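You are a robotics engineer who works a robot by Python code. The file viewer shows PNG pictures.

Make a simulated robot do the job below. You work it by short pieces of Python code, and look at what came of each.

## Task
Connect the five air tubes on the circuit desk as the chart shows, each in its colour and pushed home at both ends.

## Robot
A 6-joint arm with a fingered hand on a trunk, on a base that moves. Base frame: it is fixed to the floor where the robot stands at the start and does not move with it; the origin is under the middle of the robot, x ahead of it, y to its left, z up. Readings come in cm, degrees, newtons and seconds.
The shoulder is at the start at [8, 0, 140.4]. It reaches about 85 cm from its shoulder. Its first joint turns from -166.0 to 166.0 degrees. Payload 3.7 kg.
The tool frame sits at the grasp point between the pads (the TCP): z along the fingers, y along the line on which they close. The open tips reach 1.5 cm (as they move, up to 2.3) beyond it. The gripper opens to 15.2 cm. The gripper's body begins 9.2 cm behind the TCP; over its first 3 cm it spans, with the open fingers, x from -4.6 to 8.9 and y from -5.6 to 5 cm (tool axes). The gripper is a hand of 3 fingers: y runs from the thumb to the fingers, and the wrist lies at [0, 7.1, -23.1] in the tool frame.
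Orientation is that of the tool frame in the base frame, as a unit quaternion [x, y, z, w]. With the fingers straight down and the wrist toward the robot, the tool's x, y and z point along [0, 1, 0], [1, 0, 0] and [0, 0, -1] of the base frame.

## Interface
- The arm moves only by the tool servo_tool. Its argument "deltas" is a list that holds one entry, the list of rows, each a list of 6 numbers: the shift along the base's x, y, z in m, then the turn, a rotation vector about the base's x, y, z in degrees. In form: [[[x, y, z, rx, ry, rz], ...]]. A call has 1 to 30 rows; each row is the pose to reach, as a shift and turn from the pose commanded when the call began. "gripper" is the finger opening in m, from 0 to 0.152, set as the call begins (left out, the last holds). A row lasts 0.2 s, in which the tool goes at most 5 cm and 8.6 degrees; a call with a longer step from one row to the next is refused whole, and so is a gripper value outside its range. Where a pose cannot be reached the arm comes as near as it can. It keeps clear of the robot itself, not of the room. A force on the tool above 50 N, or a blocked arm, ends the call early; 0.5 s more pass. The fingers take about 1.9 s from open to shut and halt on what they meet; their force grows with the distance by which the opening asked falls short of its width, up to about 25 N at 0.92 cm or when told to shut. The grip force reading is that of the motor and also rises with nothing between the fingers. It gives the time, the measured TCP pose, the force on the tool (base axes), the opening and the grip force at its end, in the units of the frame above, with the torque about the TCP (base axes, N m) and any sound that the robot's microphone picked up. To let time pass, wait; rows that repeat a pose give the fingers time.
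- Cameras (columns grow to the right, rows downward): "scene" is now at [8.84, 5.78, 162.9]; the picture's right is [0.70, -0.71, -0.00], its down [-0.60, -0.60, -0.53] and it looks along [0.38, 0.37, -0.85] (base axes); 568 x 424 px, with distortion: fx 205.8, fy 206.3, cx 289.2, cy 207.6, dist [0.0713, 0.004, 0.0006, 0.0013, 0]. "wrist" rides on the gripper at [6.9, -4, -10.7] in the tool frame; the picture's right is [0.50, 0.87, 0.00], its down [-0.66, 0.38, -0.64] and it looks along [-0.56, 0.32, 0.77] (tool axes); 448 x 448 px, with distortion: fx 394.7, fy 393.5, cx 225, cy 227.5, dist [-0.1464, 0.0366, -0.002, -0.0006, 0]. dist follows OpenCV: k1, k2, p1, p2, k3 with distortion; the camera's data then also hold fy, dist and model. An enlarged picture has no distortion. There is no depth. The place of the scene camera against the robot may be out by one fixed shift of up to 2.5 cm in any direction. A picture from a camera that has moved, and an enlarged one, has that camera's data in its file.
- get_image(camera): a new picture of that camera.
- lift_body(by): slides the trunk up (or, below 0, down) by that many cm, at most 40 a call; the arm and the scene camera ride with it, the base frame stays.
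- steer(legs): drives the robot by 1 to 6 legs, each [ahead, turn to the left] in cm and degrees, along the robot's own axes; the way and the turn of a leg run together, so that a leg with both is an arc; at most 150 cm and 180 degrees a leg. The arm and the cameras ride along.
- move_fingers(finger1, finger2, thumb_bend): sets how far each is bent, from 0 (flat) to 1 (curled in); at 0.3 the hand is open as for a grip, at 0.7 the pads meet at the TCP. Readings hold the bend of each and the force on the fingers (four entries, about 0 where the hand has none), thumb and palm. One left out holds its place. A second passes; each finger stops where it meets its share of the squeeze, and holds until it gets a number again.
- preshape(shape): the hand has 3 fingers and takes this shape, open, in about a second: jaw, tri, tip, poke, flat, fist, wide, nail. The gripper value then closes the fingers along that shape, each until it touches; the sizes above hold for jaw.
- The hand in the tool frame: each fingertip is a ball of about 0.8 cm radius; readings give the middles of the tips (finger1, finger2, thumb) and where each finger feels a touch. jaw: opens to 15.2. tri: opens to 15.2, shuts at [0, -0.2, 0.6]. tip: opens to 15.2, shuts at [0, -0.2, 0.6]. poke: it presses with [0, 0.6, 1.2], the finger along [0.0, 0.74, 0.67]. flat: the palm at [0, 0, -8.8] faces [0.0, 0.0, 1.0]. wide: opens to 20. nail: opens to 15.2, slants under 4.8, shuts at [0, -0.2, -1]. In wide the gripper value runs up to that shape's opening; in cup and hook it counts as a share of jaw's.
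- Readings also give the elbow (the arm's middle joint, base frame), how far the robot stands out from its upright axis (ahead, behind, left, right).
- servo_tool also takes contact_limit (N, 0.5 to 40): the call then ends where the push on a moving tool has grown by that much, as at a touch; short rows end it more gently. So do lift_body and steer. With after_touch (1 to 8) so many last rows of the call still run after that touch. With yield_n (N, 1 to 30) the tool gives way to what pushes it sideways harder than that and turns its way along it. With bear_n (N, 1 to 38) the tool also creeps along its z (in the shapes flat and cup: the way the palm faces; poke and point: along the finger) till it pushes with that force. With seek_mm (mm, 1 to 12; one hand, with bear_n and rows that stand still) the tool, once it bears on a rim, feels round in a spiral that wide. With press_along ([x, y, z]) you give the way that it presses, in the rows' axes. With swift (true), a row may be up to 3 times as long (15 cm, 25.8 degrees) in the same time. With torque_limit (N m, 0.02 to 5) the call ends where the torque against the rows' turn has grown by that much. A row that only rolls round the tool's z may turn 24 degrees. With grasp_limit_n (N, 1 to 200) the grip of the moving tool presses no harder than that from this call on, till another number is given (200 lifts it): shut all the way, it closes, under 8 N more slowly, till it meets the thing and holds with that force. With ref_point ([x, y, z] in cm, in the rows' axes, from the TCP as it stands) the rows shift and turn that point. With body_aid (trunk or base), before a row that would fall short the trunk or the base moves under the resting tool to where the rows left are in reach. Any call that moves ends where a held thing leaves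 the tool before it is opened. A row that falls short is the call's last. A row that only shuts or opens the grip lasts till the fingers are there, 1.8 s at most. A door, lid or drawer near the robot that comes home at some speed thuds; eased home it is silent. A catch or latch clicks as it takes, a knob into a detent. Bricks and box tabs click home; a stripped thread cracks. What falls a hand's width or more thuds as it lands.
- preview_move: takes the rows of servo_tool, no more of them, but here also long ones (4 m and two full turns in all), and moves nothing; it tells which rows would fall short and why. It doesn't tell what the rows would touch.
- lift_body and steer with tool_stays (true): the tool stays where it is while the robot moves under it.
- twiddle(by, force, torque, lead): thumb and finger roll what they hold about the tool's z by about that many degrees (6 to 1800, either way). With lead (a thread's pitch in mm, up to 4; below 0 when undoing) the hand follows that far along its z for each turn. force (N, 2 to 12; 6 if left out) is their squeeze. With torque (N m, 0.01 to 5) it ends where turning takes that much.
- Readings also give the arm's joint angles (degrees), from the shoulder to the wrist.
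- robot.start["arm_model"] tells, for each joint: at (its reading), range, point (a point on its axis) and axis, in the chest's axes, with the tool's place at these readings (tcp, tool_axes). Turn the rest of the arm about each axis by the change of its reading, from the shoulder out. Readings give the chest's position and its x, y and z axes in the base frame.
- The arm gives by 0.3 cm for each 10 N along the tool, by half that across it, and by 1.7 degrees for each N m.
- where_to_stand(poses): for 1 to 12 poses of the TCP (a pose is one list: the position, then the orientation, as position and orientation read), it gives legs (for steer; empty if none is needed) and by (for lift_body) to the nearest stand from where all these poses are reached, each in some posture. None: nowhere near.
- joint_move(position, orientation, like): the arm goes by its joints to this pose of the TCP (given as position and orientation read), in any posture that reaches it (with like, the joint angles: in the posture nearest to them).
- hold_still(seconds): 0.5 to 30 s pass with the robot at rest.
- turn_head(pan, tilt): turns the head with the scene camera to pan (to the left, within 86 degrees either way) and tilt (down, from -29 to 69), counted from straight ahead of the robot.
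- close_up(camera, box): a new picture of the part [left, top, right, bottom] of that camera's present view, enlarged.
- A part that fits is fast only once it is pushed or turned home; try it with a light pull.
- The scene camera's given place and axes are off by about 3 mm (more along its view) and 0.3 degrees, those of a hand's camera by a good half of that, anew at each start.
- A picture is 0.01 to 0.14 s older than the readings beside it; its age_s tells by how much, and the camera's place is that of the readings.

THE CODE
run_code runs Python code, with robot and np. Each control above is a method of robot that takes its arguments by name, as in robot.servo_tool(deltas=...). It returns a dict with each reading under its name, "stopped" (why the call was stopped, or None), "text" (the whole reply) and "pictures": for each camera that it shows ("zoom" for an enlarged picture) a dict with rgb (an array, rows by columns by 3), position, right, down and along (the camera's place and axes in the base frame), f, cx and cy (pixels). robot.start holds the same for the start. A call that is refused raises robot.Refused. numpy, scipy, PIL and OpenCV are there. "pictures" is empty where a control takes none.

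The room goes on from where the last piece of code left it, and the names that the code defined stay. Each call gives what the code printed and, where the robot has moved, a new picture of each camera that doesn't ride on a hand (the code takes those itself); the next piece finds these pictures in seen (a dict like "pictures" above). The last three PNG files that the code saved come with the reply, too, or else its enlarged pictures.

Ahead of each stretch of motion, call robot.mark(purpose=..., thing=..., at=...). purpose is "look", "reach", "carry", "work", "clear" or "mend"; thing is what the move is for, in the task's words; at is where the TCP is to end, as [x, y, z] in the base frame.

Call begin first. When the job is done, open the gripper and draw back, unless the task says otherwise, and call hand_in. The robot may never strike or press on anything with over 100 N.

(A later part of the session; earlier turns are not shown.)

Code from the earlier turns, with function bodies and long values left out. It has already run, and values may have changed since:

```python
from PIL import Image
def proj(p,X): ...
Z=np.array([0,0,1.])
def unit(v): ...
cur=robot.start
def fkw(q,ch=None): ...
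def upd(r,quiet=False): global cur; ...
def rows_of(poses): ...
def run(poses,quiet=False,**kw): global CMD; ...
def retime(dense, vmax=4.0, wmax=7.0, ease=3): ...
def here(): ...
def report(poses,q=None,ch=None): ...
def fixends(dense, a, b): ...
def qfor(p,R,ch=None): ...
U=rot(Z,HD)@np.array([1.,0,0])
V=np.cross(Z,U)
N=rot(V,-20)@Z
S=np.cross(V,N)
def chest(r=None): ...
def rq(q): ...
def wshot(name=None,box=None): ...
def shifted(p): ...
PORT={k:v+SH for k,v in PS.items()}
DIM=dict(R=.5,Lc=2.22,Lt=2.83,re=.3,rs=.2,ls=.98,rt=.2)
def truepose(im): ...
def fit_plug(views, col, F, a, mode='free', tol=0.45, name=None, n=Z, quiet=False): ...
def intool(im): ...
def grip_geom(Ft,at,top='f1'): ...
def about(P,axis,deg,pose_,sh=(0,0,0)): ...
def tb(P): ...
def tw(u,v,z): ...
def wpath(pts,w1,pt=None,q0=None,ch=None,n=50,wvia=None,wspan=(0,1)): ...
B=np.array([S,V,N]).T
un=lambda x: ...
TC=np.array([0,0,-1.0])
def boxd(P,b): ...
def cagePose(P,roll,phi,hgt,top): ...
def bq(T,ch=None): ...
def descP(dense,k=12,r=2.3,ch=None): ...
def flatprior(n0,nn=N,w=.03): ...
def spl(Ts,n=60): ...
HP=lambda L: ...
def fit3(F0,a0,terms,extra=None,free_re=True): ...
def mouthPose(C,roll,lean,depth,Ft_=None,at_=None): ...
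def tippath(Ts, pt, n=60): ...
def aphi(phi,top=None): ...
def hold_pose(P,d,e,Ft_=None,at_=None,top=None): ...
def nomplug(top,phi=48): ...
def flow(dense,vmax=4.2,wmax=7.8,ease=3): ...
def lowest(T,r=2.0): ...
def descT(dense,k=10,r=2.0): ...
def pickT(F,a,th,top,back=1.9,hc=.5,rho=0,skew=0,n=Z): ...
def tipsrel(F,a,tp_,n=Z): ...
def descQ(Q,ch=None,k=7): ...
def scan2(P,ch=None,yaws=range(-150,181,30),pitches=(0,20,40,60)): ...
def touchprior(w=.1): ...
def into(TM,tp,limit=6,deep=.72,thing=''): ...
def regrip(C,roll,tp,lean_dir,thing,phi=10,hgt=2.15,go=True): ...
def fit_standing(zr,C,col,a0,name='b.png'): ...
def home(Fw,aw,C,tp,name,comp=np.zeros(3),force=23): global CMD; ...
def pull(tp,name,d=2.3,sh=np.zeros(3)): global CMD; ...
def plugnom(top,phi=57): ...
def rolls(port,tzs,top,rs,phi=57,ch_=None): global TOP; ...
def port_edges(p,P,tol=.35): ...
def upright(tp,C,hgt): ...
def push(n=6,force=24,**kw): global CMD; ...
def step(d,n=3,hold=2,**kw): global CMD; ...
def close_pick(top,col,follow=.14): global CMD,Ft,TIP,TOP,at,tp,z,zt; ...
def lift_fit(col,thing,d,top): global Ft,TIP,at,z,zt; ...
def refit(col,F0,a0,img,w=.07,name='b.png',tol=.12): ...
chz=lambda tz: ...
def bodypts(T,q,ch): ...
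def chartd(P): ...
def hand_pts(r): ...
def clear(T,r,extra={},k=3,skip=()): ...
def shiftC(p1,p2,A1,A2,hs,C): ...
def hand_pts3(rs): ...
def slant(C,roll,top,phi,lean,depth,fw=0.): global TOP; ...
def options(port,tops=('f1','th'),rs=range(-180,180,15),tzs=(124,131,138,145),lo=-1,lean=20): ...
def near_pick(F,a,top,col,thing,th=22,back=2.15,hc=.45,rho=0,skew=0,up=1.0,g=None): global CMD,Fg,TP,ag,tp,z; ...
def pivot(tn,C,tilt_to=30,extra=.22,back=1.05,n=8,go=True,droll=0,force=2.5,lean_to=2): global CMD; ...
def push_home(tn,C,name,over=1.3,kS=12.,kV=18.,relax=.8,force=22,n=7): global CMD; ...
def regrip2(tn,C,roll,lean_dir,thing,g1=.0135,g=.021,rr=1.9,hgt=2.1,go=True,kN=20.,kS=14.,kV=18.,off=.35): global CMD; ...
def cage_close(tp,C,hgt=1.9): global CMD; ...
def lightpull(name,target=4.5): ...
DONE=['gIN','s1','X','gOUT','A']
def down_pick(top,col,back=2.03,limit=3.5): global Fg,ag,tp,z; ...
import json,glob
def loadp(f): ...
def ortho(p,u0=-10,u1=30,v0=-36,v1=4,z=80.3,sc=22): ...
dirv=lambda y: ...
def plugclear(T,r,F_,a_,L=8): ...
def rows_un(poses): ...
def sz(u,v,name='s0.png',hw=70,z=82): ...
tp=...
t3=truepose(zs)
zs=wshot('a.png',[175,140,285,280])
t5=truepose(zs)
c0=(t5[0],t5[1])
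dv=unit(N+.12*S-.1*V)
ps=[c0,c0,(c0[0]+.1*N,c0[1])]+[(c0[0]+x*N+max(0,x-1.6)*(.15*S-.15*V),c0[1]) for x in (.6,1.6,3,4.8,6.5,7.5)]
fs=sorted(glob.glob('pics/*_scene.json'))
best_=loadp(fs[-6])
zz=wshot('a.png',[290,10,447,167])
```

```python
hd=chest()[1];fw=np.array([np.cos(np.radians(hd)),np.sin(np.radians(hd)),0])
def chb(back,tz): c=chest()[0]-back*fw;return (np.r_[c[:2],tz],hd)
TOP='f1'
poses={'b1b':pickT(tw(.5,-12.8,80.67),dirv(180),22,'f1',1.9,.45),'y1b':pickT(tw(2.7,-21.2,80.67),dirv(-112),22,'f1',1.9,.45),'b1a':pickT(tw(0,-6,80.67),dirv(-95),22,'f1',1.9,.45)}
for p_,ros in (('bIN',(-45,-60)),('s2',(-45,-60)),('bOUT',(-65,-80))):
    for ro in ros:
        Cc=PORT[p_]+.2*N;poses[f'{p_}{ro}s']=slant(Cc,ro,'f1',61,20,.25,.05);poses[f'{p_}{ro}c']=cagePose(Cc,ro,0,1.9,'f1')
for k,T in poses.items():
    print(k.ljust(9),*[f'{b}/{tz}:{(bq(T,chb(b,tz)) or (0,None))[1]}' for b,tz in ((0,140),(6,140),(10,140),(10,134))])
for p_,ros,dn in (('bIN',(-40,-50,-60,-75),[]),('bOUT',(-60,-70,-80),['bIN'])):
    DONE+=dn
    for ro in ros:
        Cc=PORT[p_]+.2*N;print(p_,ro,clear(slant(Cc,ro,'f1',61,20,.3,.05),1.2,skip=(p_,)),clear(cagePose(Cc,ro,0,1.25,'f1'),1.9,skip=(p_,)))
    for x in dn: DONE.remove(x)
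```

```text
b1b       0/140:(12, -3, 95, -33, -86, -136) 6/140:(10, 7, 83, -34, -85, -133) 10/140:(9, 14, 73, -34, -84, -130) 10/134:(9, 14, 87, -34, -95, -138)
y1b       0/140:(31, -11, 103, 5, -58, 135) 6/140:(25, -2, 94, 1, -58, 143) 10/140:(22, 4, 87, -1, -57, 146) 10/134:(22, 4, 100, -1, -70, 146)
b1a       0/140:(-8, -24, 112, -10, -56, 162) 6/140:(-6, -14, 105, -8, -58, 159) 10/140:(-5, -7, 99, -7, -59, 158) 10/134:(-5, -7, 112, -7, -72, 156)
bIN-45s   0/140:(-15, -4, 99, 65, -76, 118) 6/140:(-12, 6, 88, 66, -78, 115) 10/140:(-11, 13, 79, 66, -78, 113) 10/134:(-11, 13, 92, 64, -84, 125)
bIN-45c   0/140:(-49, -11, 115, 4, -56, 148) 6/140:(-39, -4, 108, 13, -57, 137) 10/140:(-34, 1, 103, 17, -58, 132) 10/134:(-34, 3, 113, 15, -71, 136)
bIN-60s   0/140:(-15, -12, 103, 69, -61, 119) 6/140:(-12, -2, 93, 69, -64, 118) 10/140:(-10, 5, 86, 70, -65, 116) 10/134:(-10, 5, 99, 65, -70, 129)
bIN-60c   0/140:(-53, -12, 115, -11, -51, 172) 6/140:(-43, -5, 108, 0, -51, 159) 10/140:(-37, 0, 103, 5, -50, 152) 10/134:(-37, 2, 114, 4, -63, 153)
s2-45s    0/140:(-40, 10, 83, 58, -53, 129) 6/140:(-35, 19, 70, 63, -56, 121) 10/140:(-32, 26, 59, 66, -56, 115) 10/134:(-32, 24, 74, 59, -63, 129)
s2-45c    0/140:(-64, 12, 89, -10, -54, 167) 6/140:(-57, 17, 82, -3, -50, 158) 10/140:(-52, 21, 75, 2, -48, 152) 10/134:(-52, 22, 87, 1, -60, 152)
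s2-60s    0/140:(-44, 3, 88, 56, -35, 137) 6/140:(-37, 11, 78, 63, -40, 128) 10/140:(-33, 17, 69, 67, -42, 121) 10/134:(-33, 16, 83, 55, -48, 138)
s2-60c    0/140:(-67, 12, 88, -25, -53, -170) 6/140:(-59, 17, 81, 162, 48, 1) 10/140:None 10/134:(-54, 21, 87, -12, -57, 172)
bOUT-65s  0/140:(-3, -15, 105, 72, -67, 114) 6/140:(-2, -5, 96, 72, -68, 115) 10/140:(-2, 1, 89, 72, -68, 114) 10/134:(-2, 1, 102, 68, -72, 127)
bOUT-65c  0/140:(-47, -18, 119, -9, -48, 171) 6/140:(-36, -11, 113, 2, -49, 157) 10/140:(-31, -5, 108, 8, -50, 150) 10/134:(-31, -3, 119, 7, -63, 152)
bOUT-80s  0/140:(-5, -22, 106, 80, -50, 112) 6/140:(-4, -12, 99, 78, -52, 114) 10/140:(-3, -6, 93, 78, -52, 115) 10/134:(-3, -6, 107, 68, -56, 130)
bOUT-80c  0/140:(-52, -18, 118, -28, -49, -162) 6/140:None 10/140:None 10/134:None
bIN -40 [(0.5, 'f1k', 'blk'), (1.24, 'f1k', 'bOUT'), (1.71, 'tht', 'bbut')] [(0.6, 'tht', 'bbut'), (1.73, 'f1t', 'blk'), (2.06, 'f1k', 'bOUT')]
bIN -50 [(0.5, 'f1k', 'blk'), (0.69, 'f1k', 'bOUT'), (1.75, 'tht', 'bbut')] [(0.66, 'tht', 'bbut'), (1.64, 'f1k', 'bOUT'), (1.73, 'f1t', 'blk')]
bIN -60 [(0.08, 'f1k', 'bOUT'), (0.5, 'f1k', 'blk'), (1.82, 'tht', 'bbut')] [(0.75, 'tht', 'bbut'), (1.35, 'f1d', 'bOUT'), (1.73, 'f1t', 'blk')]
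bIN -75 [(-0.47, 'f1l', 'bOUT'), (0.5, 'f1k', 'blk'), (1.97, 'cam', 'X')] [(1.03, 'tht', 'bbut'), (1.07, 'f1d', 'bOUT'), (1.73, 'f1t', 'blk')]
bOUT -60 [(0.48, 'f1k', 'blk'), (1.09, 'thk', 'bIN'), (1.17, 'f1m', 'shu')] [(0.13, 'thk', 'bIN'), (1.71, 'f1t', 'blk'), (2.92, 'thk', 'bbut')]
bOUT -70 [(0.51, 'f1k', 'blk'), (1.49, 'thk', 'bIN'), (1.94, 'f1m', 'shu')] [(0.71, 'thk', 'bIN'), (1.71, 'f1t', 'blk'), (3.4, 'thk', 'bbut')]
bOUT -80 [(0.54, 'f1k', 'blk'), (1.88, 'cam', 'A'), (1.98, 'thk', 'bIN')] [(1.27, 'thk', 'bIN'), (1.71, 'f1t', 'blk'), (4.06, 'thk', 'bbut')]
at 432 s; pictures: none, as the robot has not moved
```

```python
robot.mark(purpose='reach',thing='stand back for the blue tube and the front row of ports',at=[float(x) for x in cur['position']])
r=upd(robot.steer(legs=[[-10,0]],tool_stays=True));CMD=None;ch0=chest();print(tb(ch0[0]),ch0[1])
zz=sz(8,-10,hw=55);Image.fromarray(ortho(shifted(zz),v0=-32,v1=8)).save('b.png')
Fb=tw(.5,-12.8,80.67);ab=dirv(180)
TP=pickT(Fb,ab,22,'f1',1.9,.45);TH=(TP[0]+5*Z,TP[1]);q1=qfor(*TH);Pend=TH[0]+TH[1]@TC;print(tb(here()[0]+here()[1]@TC))
pts=[tw(10.5,-3,99.5),tw(10,-11,97),tw(5.5,-13.5,93),Pend+2.5*Z,Pend]
Q=wpath(pts,q1[3:],pt=TC,wspan=(.05,.88),n=70,wvia=[0,-100,0])
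dense=[fkw(q_) for q_ in Q];descT(dense,12)
path=retime(fixends(dense,here(),TH),4.5,8.2);report(path);None
```

```text
t 434.9 stop None p [43.32, 57.64, 97.62] F [0.8, 0.5, 0.2] M [0.01, 0.01, 0.0] gap 2.21 grip 0.1 q [9.4, 1.3, 0.0, 121.0, 41.2, -75.4, 137.2]
   tips [[1.68, 1.01, -0.98], [-1.67, 0.98, -0.95], [-0.03, -1.87, -1.03]] ff [0.0, 0.0, 0.0, 0.0, 0.0, 0.0] bend [0.7, 0.7, 0.57] chest [-2.38, 41.94, 139.64]
[-38.794  -3.052 139.64 ] 14.051529012156482
[ 8.827  2.919 98.55 ]
(9, 1, 121, 41, -75, 137) tab [ 8.8  2.8 98.6] tilt 21 low z 97.4 (5.74, 'f2t', 'Y')
(10, 2, 122, 39, -77, 130) tab [ 9.8  0.4 99.3] tilt 22 low z 97.7 (6.39, 'f2t', 'Y')
(8, 2, 124, 32, -83, 108) tab [10.4 -2.  99.5] tilt 30 low z 97.3 (6.96, 'thk', 'Y')
(6, 0, 125, 23, -90, 80) tab [10.5 -4.6 99.4] tilt 44 low z 97.1 (6.14, 'thk', 'Y')
(8, -2, 123, 12, -97, 42) tab [10.4 -7.9 98.4] tilt 56 low z 94.5 (6.7, 'thm', 'Y')
(13, -3, 121, 2, -100, 7) tab [ 10.1 -10.4  97.3] tilt 59 low z 92.7 (8.53, 'thk', 'panel')
(17, -2, 120, -8, -100, -29) tab [  9.3 -12.1  96.1] tilt 54 low z 92.0 (8.01, 'thk', 'panel')
(20, 0, 118, -16, -99, -63) tab [  7.2 -13.3  94.5] tilt 42 low z 91.7 (8.08, 'thk', 'panel')
(17, 4, 113, -25, -98, -99) tab [  4.9 -13.4  92.4] tilt 21 low z 91.2 (7.41, 'tht', 'panel')
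(12, 6, 107, -31, -96, -123) tab [  2.8 -13.   90.6] tilt 6 low z 89.6 (6.43, 'f2t', 'panel')
(8, 9, 98, -34, -94, -137) tab [  1.8 -12.8  88.7] tilt 14 low z 87.7 (4.37, 'f2k', 'panel')
(8, 14, 86, -34, -94, -137) tab [  1.8 -12.8  86.4] tilt 22 low z 85.2 (1.84, 'f2k', 'panel')
40 rows; qmin [   5.   -3.   86.  -34. -100. -137.] qmax [ 20.  14. 125.  41. -75. 137.] end [   8.   14.   86.  -34.  -94. -137.] maxstep 9.2
at 435 s; pictures: scene, s0.png, b.png
```

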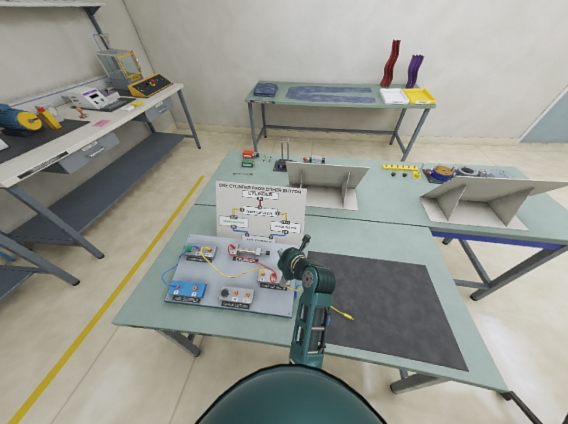

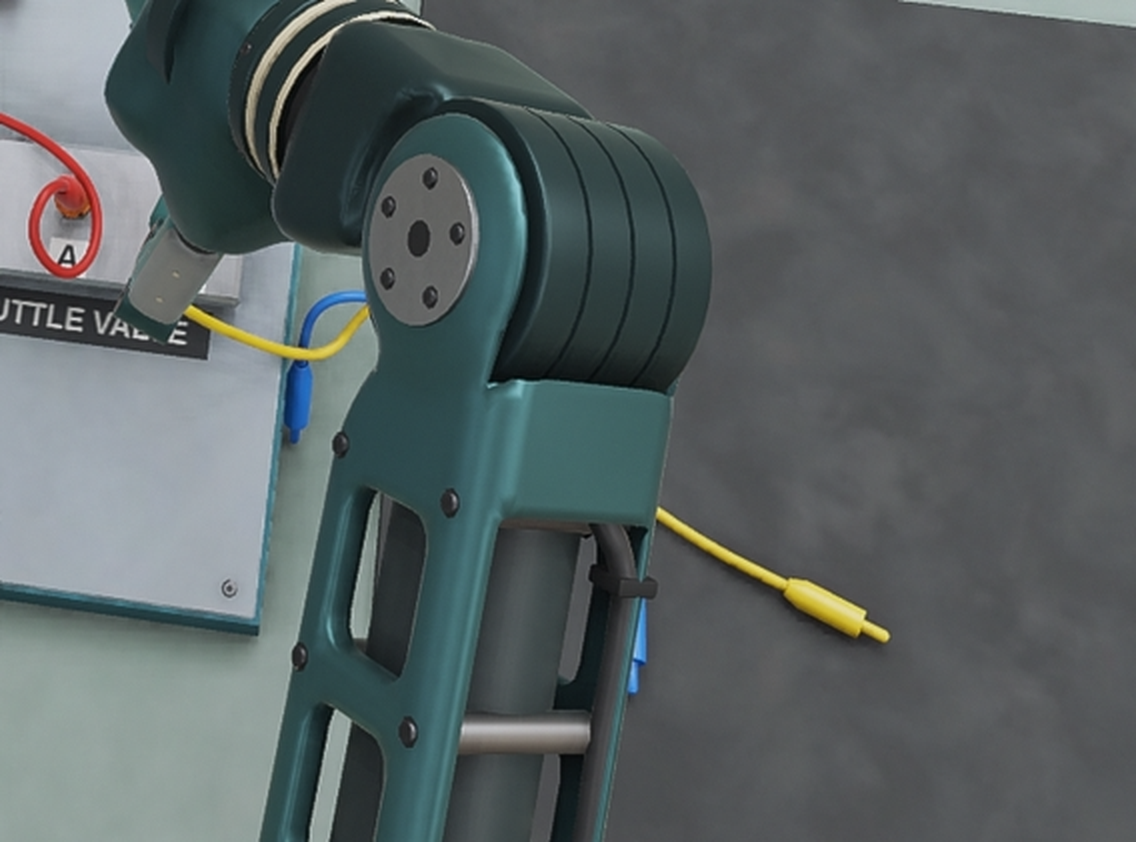

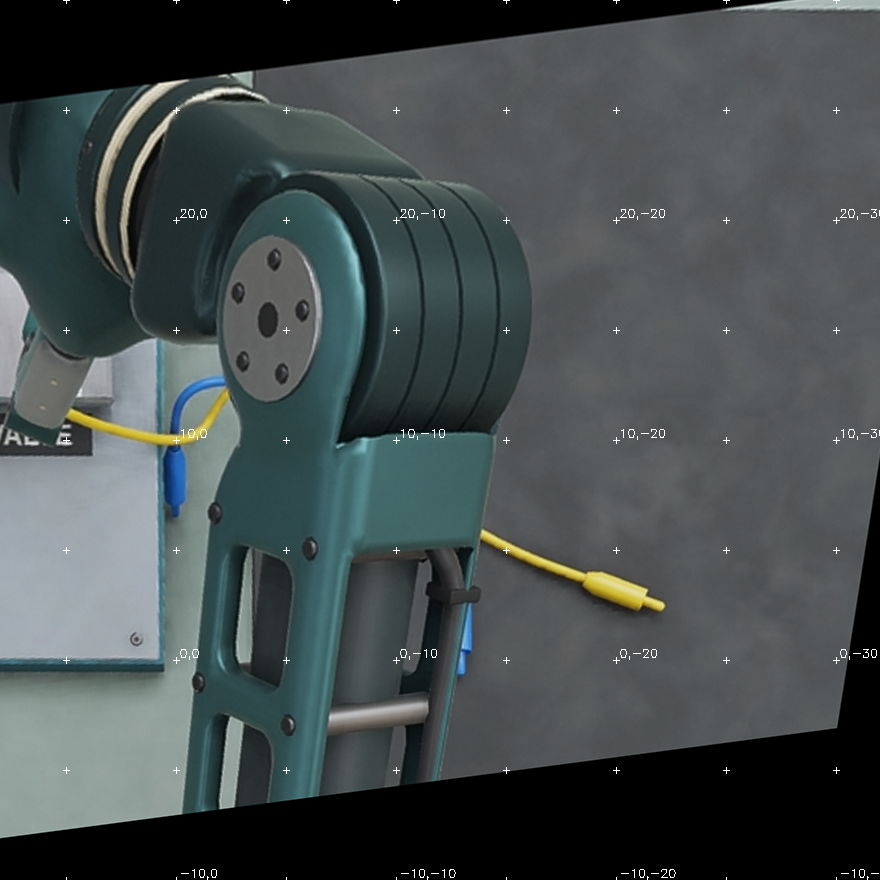

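```python
pts=[tw(10.3,-5,100),tw(9.5,-13,97.5),tw(5.5,-14,93),Pend+2.5*Z,Pend]
Q=wpath(pts,q1[3:],pt=TC,wspan=(.07,.88),n=70,wvia=[0,-100,0])
dense=[fkw(q_) for q_ in Q];path=retime(fixends(dense,here(),TH),4.5,8.2)
print(np.round([tb(T[0]+T[1]@np.array([6.9,-4,-11.5])) for T in path[::4]]))
rows_of0=rows_of
def rows_of(poses):
    rw=np.array(rows_of0(poses));prev=np.zeros(3)
    for x in rw:
        v=x[3:].copy();n_=np.linalg.norm(v)
        if n_>1e-6: x[3:]=min([v,v*(1-360/n_)],key=lambda y:np.linalg.norm(y-prev))
        prev=x[3:].copy()
    return rw.tolist()
robot.mark(purpose='reach',thing='plug of the second blue tube',at=[float(x) for x in TH[0]])
r=run(path[:20],gripper=0.0195);r=run(path[20:])
w=wshot('a.png')
uv=proj(w,[Fb-.9*ab])[0];z=wshot(None,[int(uv[0]-65),int(uv[1]-65),int(uv[0]+65),int(uv[1]+65)])
Fg,ag=fit_plug([z],'b',Fb,ab,'flat',.8,'b.png');print(tb(Fg),np.degrees(np.arctan2(ag@V,ag@U)))
```

```text
[[ 13.  -3. 110.]
 [ 13.  -2. 113.]
 [ 11.   1. 112.]
 [  7.   2. 107.]
 [  3.  -0. 102.]
 [ -1.  -5.  99.]
 [ -5. -11.  98.]
 [ -6. -16.  98.]
 [ -4. -19. 100.]
 [ -0. -20. 101.]]
t 439.5 stop None p [47.73, 42.36, 97.22] F [-0.1, -0.2, 1.0] M [-0.01, 0.01, -0.01] gap 1.98 grip 0.1 q [16.8, -3.1, 0.0, 122.3, -1.3, -99.9, -5.3]
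   tips [[1.47, 0.92, -0.98], [-1.61, 0.85, -1.09], [0.08, -1.8, -0.97]] ff [0.0, 0.0, 0.1, 0.1, 0.0, 0.1] bend [0.71, 0.71, 0.57] chest [-2.41, 41.94, 139.64]
   >> joints allow a turn about the tool's z of: [170.0, -160.0]
t 443.7 stop None p [39.01, 40.55, 85.38] F [0.8, -0.3, 0.8] M [0.01, -0.02, 0.0] gap 1.98 grip 0.0 q [8.8, 13.6, 0.0, 85.8, -33.4, -93.9, -136.9]
   tips [[1.47, 0.92, -0.98], [-1.61, 0.85, -1.09], [0.08, -1.8, -0.97]] ff [0.1, 0.0, 0.1, 0.0, 0.0, 0.0] bend [0.71, 0.71, 0.57] chest [-2.4, 41.92, 139.64]
   >> joints allow a turn about the tool's z of: [50.0, -30.0]
fit flat [37.706 40.233 80.67 ] [-0.974 -0.225  0.   ] n 387 med 1.1
[  0.127 -12.798  80.67 ] -178.6301103792052
at 444 s; pictures: scene, a.png, b.png
```

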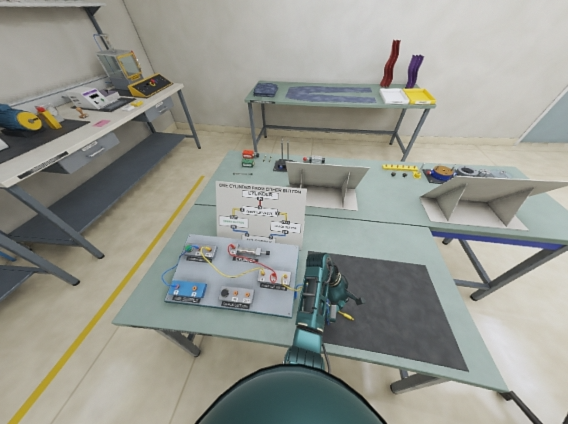

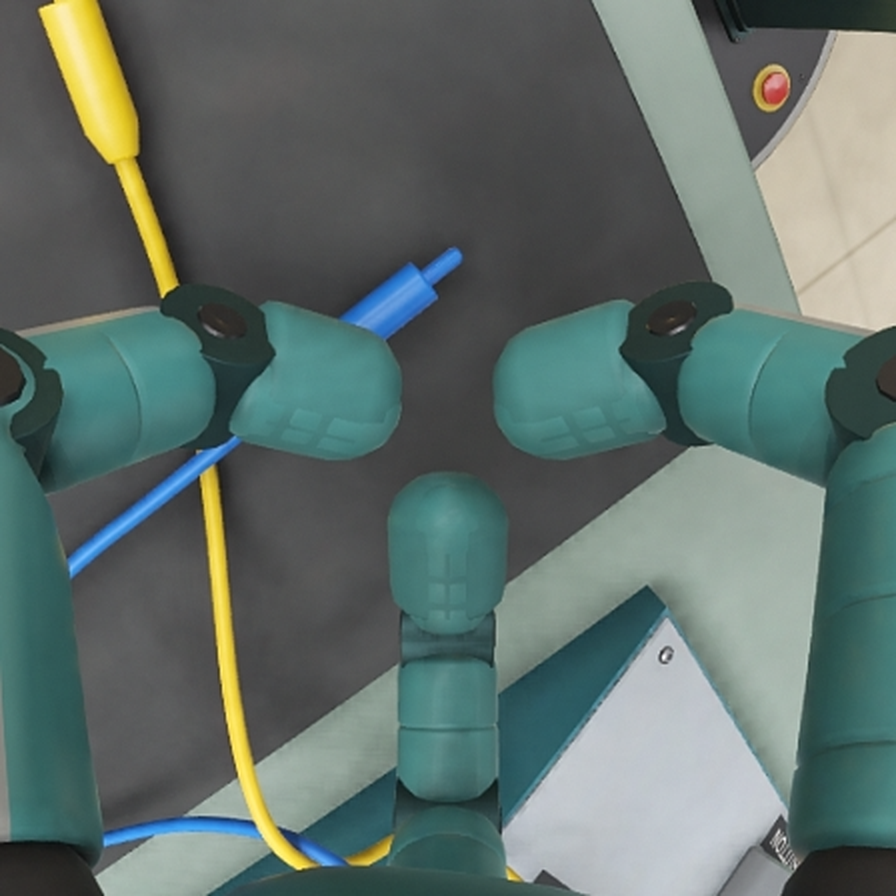

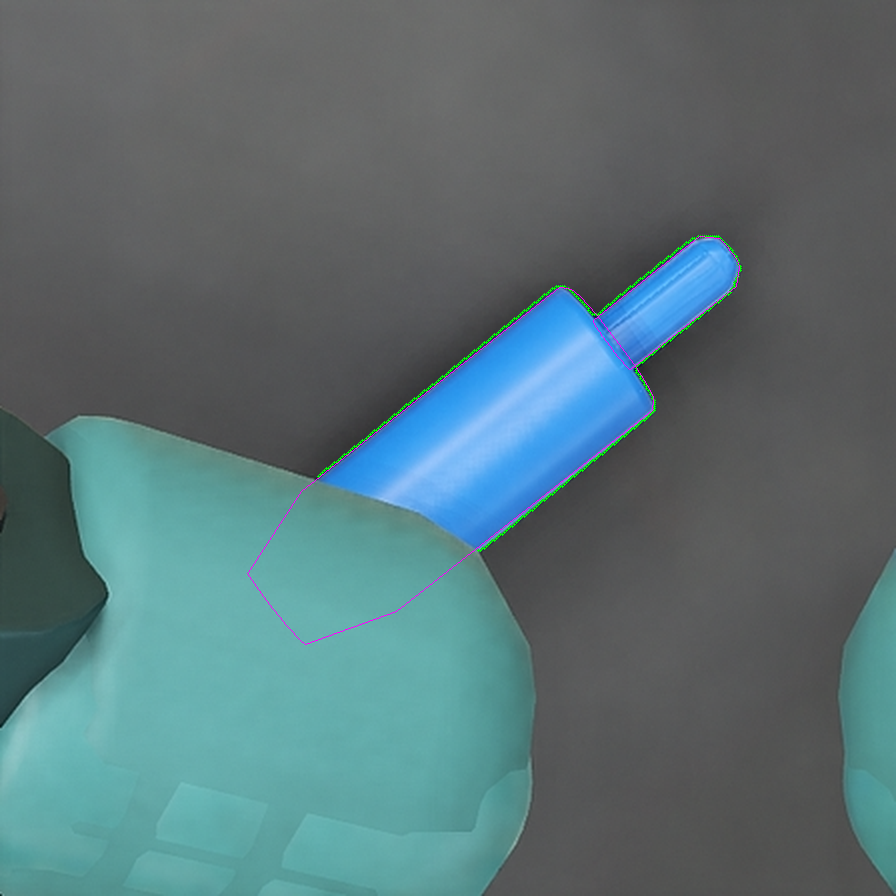

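```python
near_pick(Fg,ag,'f1','b','plug of the second blue tube',th=20,back=1.9,rho=3,g=.0168)
```

```text
t 445.2 stop None p [38.61, 40.51, 81.52] F [-0.4, -0.5, -0.4] M [0.0, -0.02, 0.03] gap 1.68 grip 0.1 q [7.0, 11.3, 0.0, 80.1, -36.1, -85.3, -131.1]
   tips [[1.34, 0.86, -0.93], [-1.35, 0.84, -0.99], [-0.03, -1.74, -0.94]] ff [0.0, 0.0, 0.0, 0.0, 0.0, 0.0] bend [0.72, 0.72, 0.58] chest [-2.43, 41.93, 139.64]
   >> joints allow a turn about the tool's z of: [70.0, -30.0]
fit flat [37.86  40.161 80.67 ] [-0.969 -0.247  0.   ] n 447 med 0.8
shift [ 0.154 -0.072  0.   ] yaw -177.34252806318312 pose err [0.123 0.124 0.103]
tips [[0.21, -0.31, 2.25], [-2.04, -1.55, 1.44], [-2.1, 1.35, 1.48]]
at 445 s; pictures: scene, a.png, b.png
```

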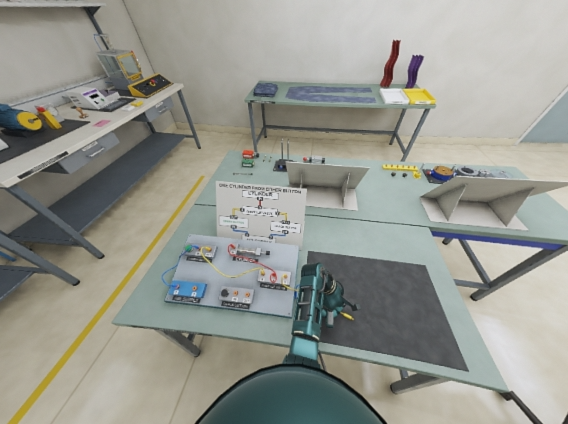

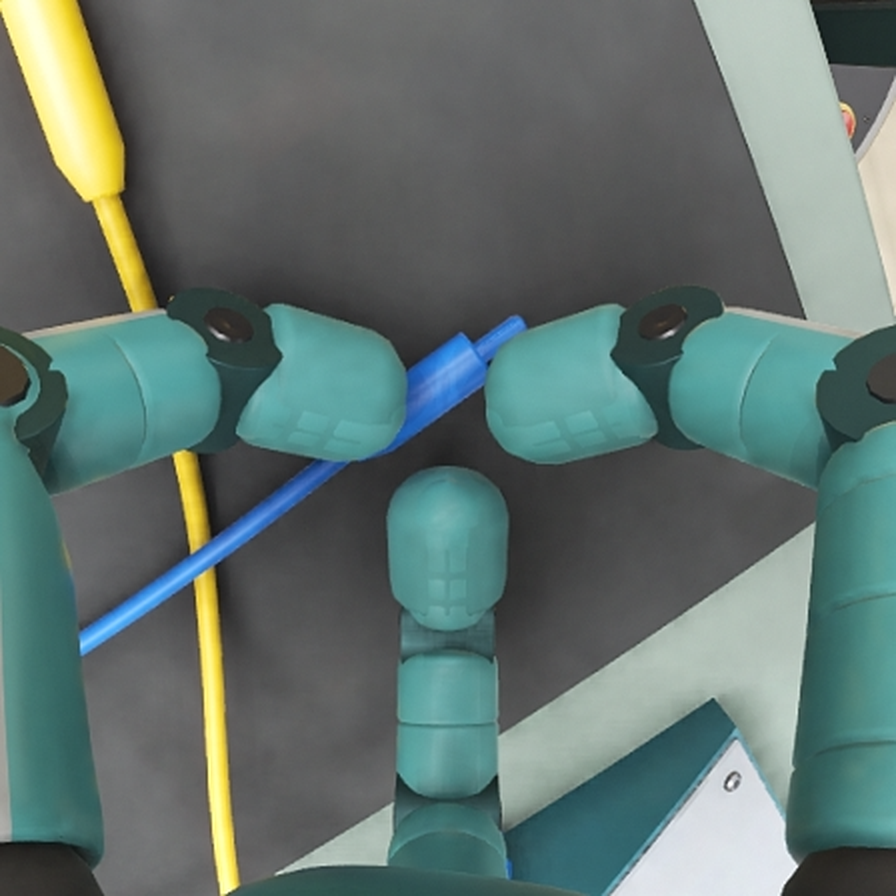

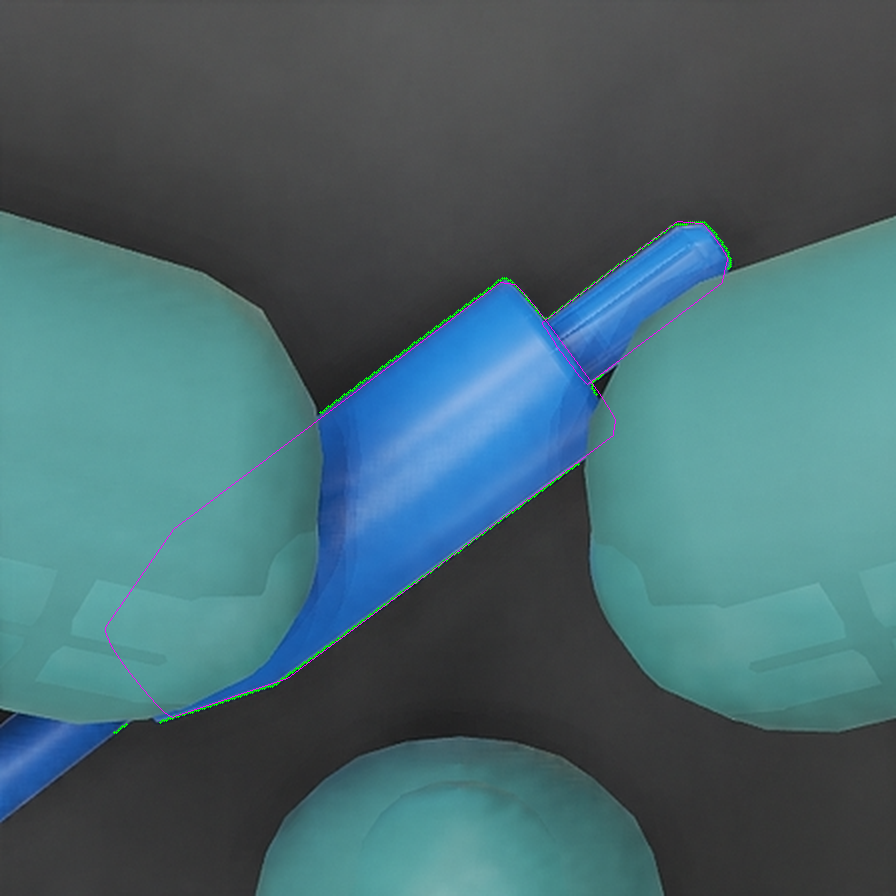

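```python
def down_pick2(top,col,back=1.95,limit=3.5,yaw=0,n=Z):
    global tp,z,Fg,ag
    t=np.array(tipsrel(Fg,ag,tp,n));k=[i for i,n_ in enumerate(('f1','f2','th')) if n_!=top];m=t[k].mean(0)
    d=-(m[0]+back)*ag-m[1]*np.cross(n,ag);print('correct',np.round(d,2));c0=here();hh=m[2]-.55;G=c0[0]+c0[1]@np.array(cur['fingertips'])[k].mean(0)
    ps=[]
    for f,x in ((.7,.25*hh),(1,.52*hh),(1,.75*hh),(1,.92*hh),(1,hh+.06),(1,hh+.2),(1,hh+.33)):
        T=about(G,n,yaw*f,c0);ps.append((T[0]+d*f-x*n,T[1]))
    r=run(ps,contact_limit=limit)
    w=wshot('a.png');tp=truepose(w);uv=proj(w,[Fg-.9*ag])[0];z=wshot(None,[int(uv[0]-65),int(uv[1]-65),int(uv[0]+65),int(uv[1]+65)])
    F_,a_=fit_plug([z],col,Fg,ag,'flat',.3,'b.png',n=n);print('shift',F_-Fg);print('tips',tipsrel(F_,a_,tp,n));Fg,ag=F_,a_
down_pick2('f1','b',back=1.95,yaw=3)
```

```text
correct [-0.09 -0.13  0.  ]
t 447.1 stop stopped in row 7: the force on the tool changed by as much as was asked; the commanded pose now lies on the row's line, as far along as the tool got p [38.55, 40.36, 80.55] F [0.1, 0.5, 0.4] M [0.02, 0.01, -0.04] gap 1.68 grip 0.0 q [6.9, 10.5, 0.0, 79.2, -35.9, -82.1, -132.6]
   tips [[1.34, 0.86, -0.93], [-1.35, 0.84, -0.99], [-0.03, -1.74, -0.94]] ff [0.1, 1.1, 0.0, 0.1, 0.0, 0.1] bend [0.72, 0.72, 0.58] chest [-2.42, 41.93, 139.63]
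   >> touch: [-, [-1.88, 0.45, -0.33], -]
   >> joints allow a turn about the tool's z of: [100.0, -30.0]
   >> stopped in row 7: the force on the tool changed by as much as was asked; the commanded pose now lies on the row's line, as far along as the tool got
fit flat [37.864 40.352 80.67 ] [-0.967 -0.254  0.   ] n 367 med 0.9
shift [0.004 0.191 0.   ]
tips [[0.44, -0.08, 1.39], [-1.75, -1.43, 0.59], [-1.94, 1.46, 0.62]]
at 447 s; pictures: scene, a.png, b.png
```

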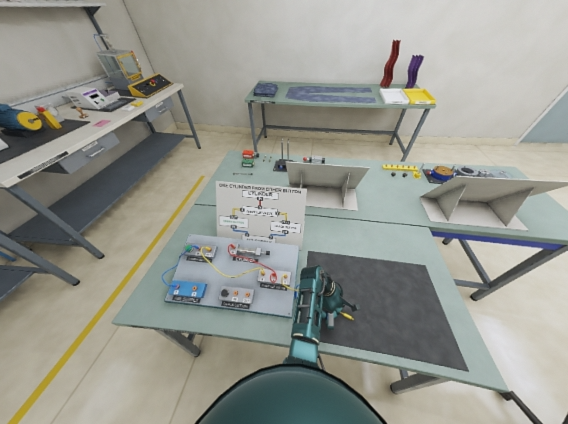

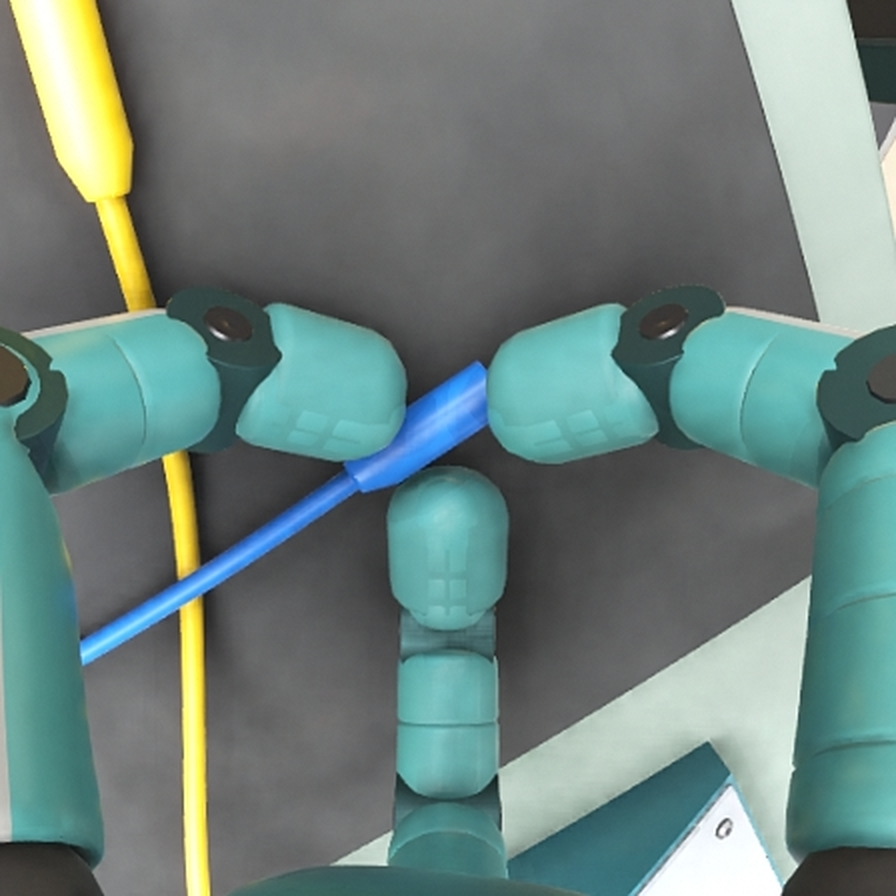

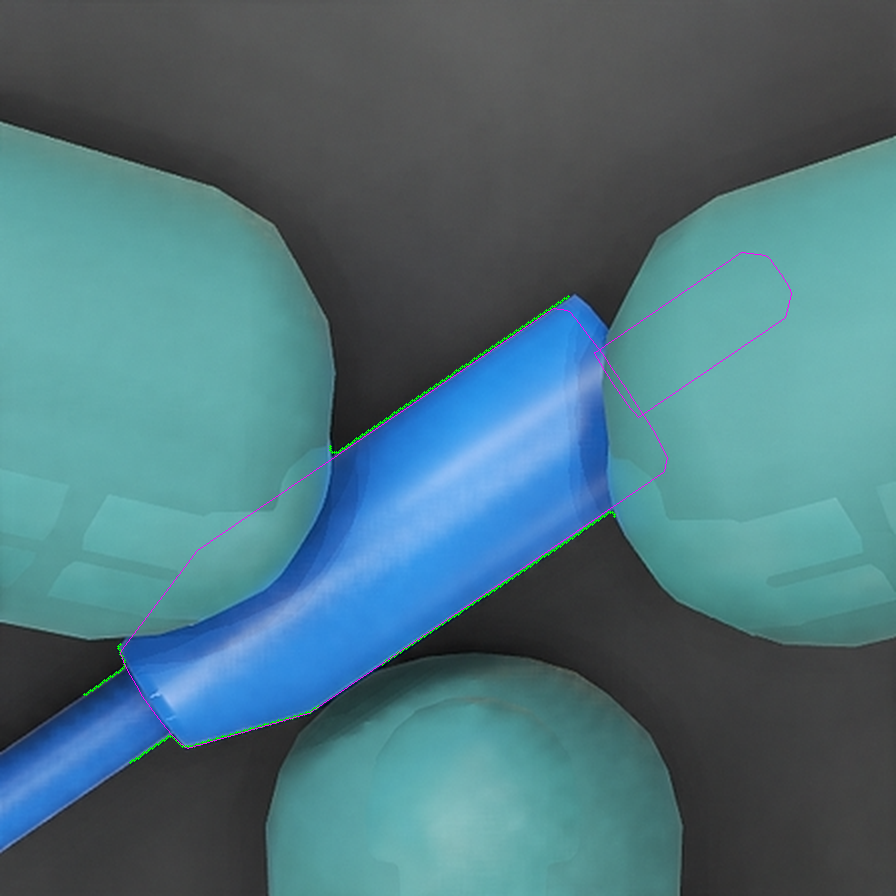

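```python
r=close_pick('f1','b')
zt=intool(z);F0,a0=plugnom('f1',68)
Ft,at=fit_plug([zt],'b',F0+.3*a0,a0,'free',.45,'b.png',n=np.array([0,0,1.]));grip_geom(Ft,at,'f1');TIP=Ft+DIM['ls']*at
```

```text
t 448.8 stop None p [38.47, 40.41, 80.53] F [-0.7, -0.4, 4.7] M [-0.02, -0.01, 0.01] gap 0.96 grip 4.8 q [6.9, 10.6, 0.0, 79.0, -36.0, -82.1, -132.5]
   tips [[1.13, 0.7, -1.05], [-1.1, 0.61, -0.96], [0.0, -1.3, -1.01]] ff [7.7, 4.2, 0.0, 0.0, 4.2, 0.0] bend [0.73, 0.73, 0.6] chest [-2.45, 42.08, 139.77]
   >> mean force: [-1.14, 0.03, 3.86]
   >> touch: [[0.82, 0.39, -0.34], [-0.94, 0.0, -0.35], [-0.43, -0.82, -0.44]]
   >> joints allow a turn about the tool's z of: [90.0, -30.0]
fit free [ 0.666  0.229 -0.096] [0.822 0.461 0.334] n 238 med 0.28
plug in tool [ 0.666  0.229 -0.096] [0.822 0.461 0.334] phi 70.5 lat -0.13 yaw -0.7
   f1 (fwd,lat,up) [0.28  0.143 1.117]
   f2 (fwd,lat,up) [-1.565  1.182  0.407]
   th (fwd,lat,up) [-1.559 -1.022  0.382]
   touch f1 [0.119 0.054 0.303]
   touch f2 [-1.511  0.595 -0.243]
   touch th [-1.5   -0.372 -0.179]
at 449 s; pictures: scene, a.png, b.png
```

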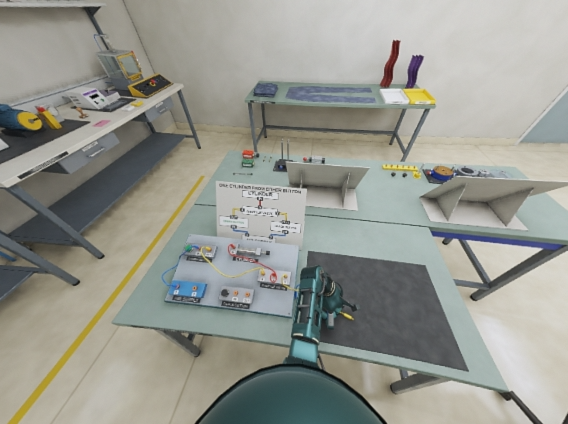

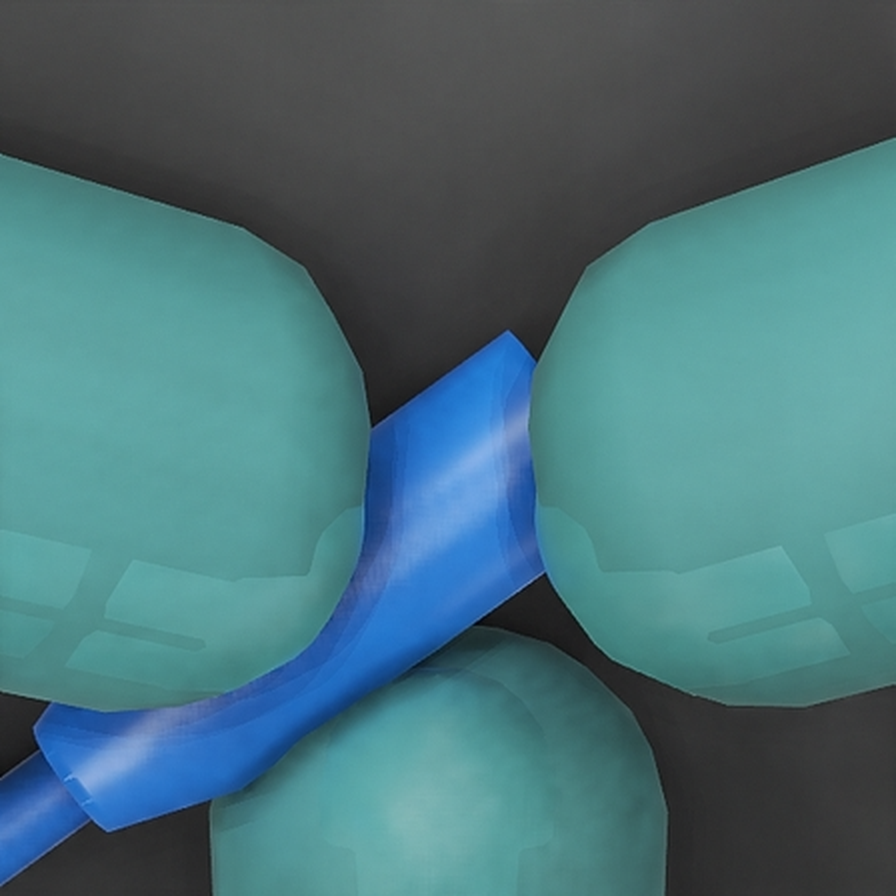

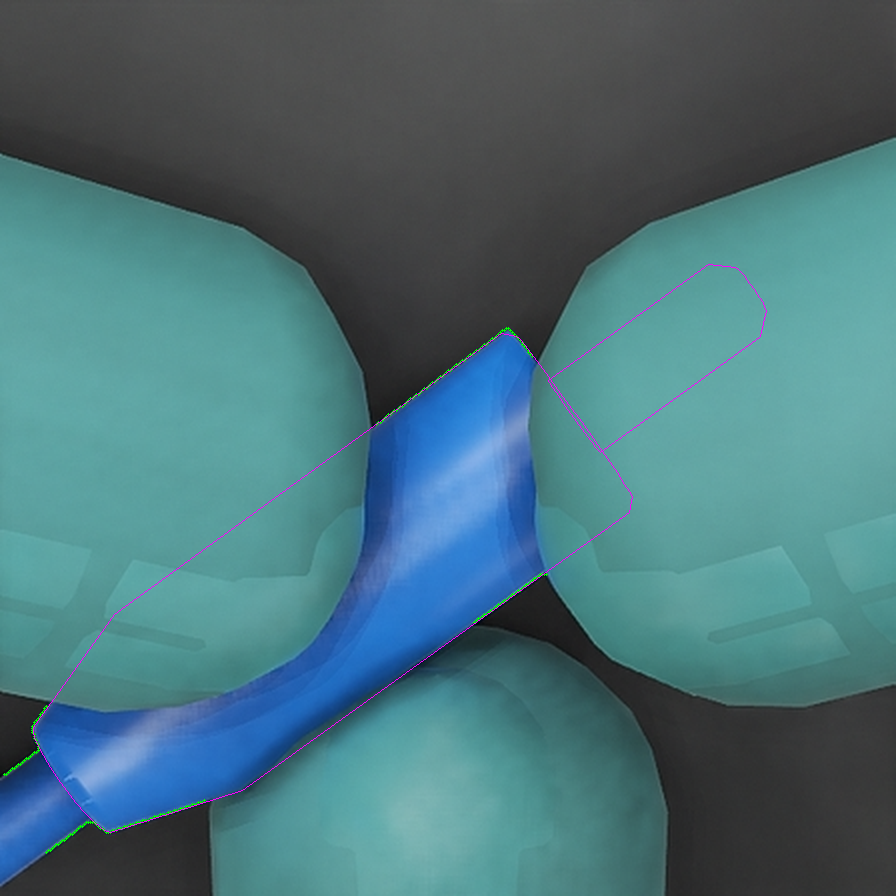

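```python
Ft,at=np.array([.45,.14,0.03]),unit([.75,.435,.495]);TIP=Ft+DIM['ls']*at
p0=tb(here()[0]+here()[1]@Ft);print(p0)
pts=[tw(p0[0]+.1,p0[1]-.2,p0[2]+2.2),tw(5,-23,91),tw(11,-36,100),tw(13,-46,110)]
Q=wpath(pts,[-15,-85,-115],wspan=(.12,1));descQ(Q,k=8)
dense=[fkw(q_) for q_ in Q];path=retime(fixends(dense,here(),dense[-1]),2.8,7);report(path);print(robot.preview_move(deltas=[rows_of(path)])['text'][:300])
C=PORT['bIN']+.2*N;TM=mouthPose(C,-42,20,0);TH=(TM[0]+1.7*N,TM[1]);q1=qfor(*TH);Pend=TH[0]+TH[1]@Ft;print(rq(q1),tb(Pend))
Q2=wpath([tw(11,-46,118),tw(4,-40,119)],[10,-85,60],q0=Q[-1]);descQ(Q2,k=7)
Q3=wpath([tw(-2,-31,113.5),tw(-4,-15,106),tw(-3,5,98.5),tw(0,18,94.5),Pend+1.8*N,Pend],q1[3:],q0=Q2[-1],wspan=(0,.85));descQ(Q3,k=10)
```

```text
[  0.545 -12.974  80.544]
(7, 11, 79, -36, -82, -132) plug [  0.5 -13.   80.8] yaw -175 g(fwd,lat,up) [ 0.17  0.04 -0.98] wrist [  5.  -5. 103.] low z 80.5
(9, 5, 97, -36, -82, -132) plug [  1.3 -14.4  84.9] yaw -177 g(fwd,lat,up) [ 0.36  0.07 -0.93] wrist [  1.  -7. 108.] low z 84.9
(20, 8, 102, -33, -83, -130) plug [  3.7 -20.1  89. ] yaw 170 g(fwd,lat,up) [ 0.51  0.03 -0.86] wrist [  2. -13. 112.] low z 89.2
(28, 13, 102, -29, -83, -127) plug [  6.3 -25.6  92.9] yaw 158 g(fwd,lat,up) [ 0.62 -0.04 -0.78] wrist [  2. -18. 115.] low z 93.0
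(35, 21, 97, -25, -84, -123) plug [  9.1 -31.2  96.5] yaw 145 g(fwd,lat,up) [ 0.68 -0.13 -0.72] wrist [  3. -24. 119.] low z 96.6
(41, 30, 92, -21, -84, -120) plug [ 11.2 -36.5 100.4] yaw 133 g(fwd,lat,up) [ 0.72 -0.22 -0.66] wrist [  4. -30. 122.] low z 100.4
(46, 37, 87, -17, -85, -117) plug [ 12.4 -41.4 105. ] yaw 122 g(fwd,lat,up) [ 0.74 -0.3  -0.6 ] wrist [  3. -35. 126.] low z 104.6
(49, 44, 82, -15, -85, -115) plug [ 13. -46. 110.] yaw 113 g(fwd,lat,up) [ 0.76 -0.35 -0.54] wrist [  3. -39. 131.] low z 109.4
21 rows; qmin [   7.    5.   81.  -36.  -85. -132.] qmax [  49.   44.  102.  -15.  -82. -115.] end [  49.   44.   82.  -15.  -85. -115.] maxstep 7.1
every row is in reach
fingertips at the last pose, as now bent (base frame): [[55.8, 10.8, 110.6], [57.8, 10.5, 111.7], [56.8, 8.7, 111.0]]
(-12, 12, 85, 64, -82, 117) [ 2.249 22.76  89.246]
(49, 44, 82, -15, -85, -115) plug [ 13. -46. 110.] yaw 113 g(fwd,lat,up) [ 0.76 -0.35 -0.54] wrist [  3. -39. 131.] low z 109.4
(52, 37, 97, -12, -85, -94) plug [ 12.7 -46.2 113.7] yaw 75 g(fwd,lat,up) [ 0.76 -0.59 -0.29] wrist [ -2. -36. 130.] low z 112.1
(53, 30, 107, -8, -85, -65) plug [ 11.9 -46.2 116.6] yaw 44 g(fwd,lat,up) [ 0.46 -0.88 -0.1 ] wrist [ -5. -34. 128.] low z 110.8
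(52, 24, 112, -3, -85, -30) plug [ 10.9 -46.  118. ] yaw 26 g(fwd,lat,up) [-0.05 -0.99 -0.1 ] wrist [ -7. -31. 126.] low z 110.2
(49, 19, 117, 2, -85, 5) plug [  9.4 -45.  118.5] yaw 6 g(fwd,lat,up) [-0.51 -0.81 -0.28] wrist [ -7. -28. 125.] low z 111.6
(46, 16, 124, 7, -85, 36) plug [  7.1 -43.  118.9] yaw -24 g(fwd,lat,up) [-0.75 -0.46 -0.48] wrist [ -8. -25. 126.] low z 112.5
(45, 12, 133, 10, -85, 60) plug [  4. -40. 119.] yaw -59 g(fwd,lat,up) [-0.77 -0.11 -0.63] wrist [-10. -22. 126.] low z 114.5
(45, 12, 133, 10, -85, 60) plug [  4. -40. 119.] yaw -59 g(fwd,lat,up) [-0.77 -0.11 -0.63] wrist [-10. -22. 126.] low z 114.5
(45, 0, 143, 14, -85, 65) plug [ -0.1 -34.9 115.8] yaw -65 g(fwd,lat,up) [-0.72 -0.02 -0.69] wrist [-15. -18. 124.] low z 112.0
(44, -10, 150, 20, -84, 71) plug [ -2.6 -29.1 112.5] yaw -68 g(fwd,lat,up) [-0.62  0.09 -0.78] wrist [-18. -14. 123.] low z 109.1
(40, -20, 154, 29, -84, 80) plug [ -3.8 -20.5 108.4] yaw -67 g(fwd,lat,up) [-0.41  0.24 -0.88] wrist [-21. -10. 122.] low z 105.6
(35, -25, 154, 37, -84, 89) plug [ -4.  -13.  105.2] yaw -63 g(fwd,lat,up) [-0.18  0.35 -0.92] wrist [-21.  -9. 121.] low z 103.0
(26, -27, 150, 47, -83, 99) plug [ -4.   -3.5 101.5] yaw -54 g(fwd,lat,up) [ 0.12  0.44 -0.89] wrist [-20.  -7. 119.] low z 100.2
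(15, -22, 141, 54, -83, 106) plug [-3.2  4.2 98.8] yaw -42 g(fwd,lat,up) [ 0.34  0.46 -0.82] wrist [-16.  -6. 116.] low z 97.9
(2, -11, 125, 61, -82, 114) plug [-1.2 13.  96.3] yaw -28 g(fwd,lat,up) [ 0.55  0.45 -0.7 ] wrist [ -9.  -2. 113.] low z 95.7
(-7, 0, 109, 64, -82, 117) plug [ 0.3 19.3 93.9] yaw -20 g(fwd,lat,up) [ 0.68  0.39 -0.62] wrist [ -2.   2. 111.] low z 93.5
(-12, 12, 85, 64, -82, 117) plug [ 2.2 22.8 89.2] yaw -22 g(fwd,lat,up) [ 0.8   0.23 -0.56] wrist [  5.   7. 107.] low z 88.6
at 449 s; pictures: scene
```

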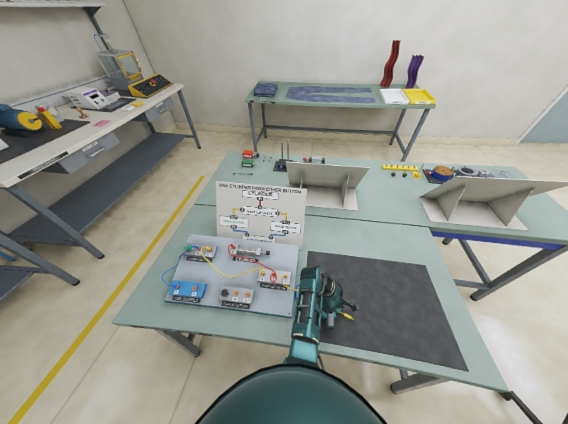

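```python
robot.mark(purpose='carry',thing='draw the blue tube free of the yellow one',at=[float(x) for x in path[-1][0]])
path=retime(fixends(dense,here(),dense[-1]),2.5,7);k_=[i for i,T in enumerate(path) if tb(T[0])[1]<-37][0];print(k_,len(path))
r=run(path[:k_+1],gripper=0.0,grasp_limit_n=13)
zz=sz(10,-14,hw=55)
```

```text
15 23
t 452.5 stop None p [54.0, 18.43, 101.03] F [-0.2, 1.4, 0.0] M [0.01, -0.02, 0.02] gap 0.93 grip 8.7 q [41.6, 30.0, 0.0, 91.7, -20.7, -84.0, -119.7]
   tips [[1.06, 0.67, -1.01], [-1.1, 0.61, -0.96], [0.0, -1.25, -1.01]] ff [7.1, 8.0, 0.0, 0.0, 7.4, 0.0] bend [0.73, 0.73, 0.6] chest [-2.39, 42.01, 139.78]
   >> touch: [[0.7, 0.43, -0.43], [-0.79, 0.03, -0.51], [-0.38, -0.73, -0.52]]
   >> joints allow a turn about the tool's z of: [60.0, -50.0]
at 453 s; pictures: scene, s0.png
```

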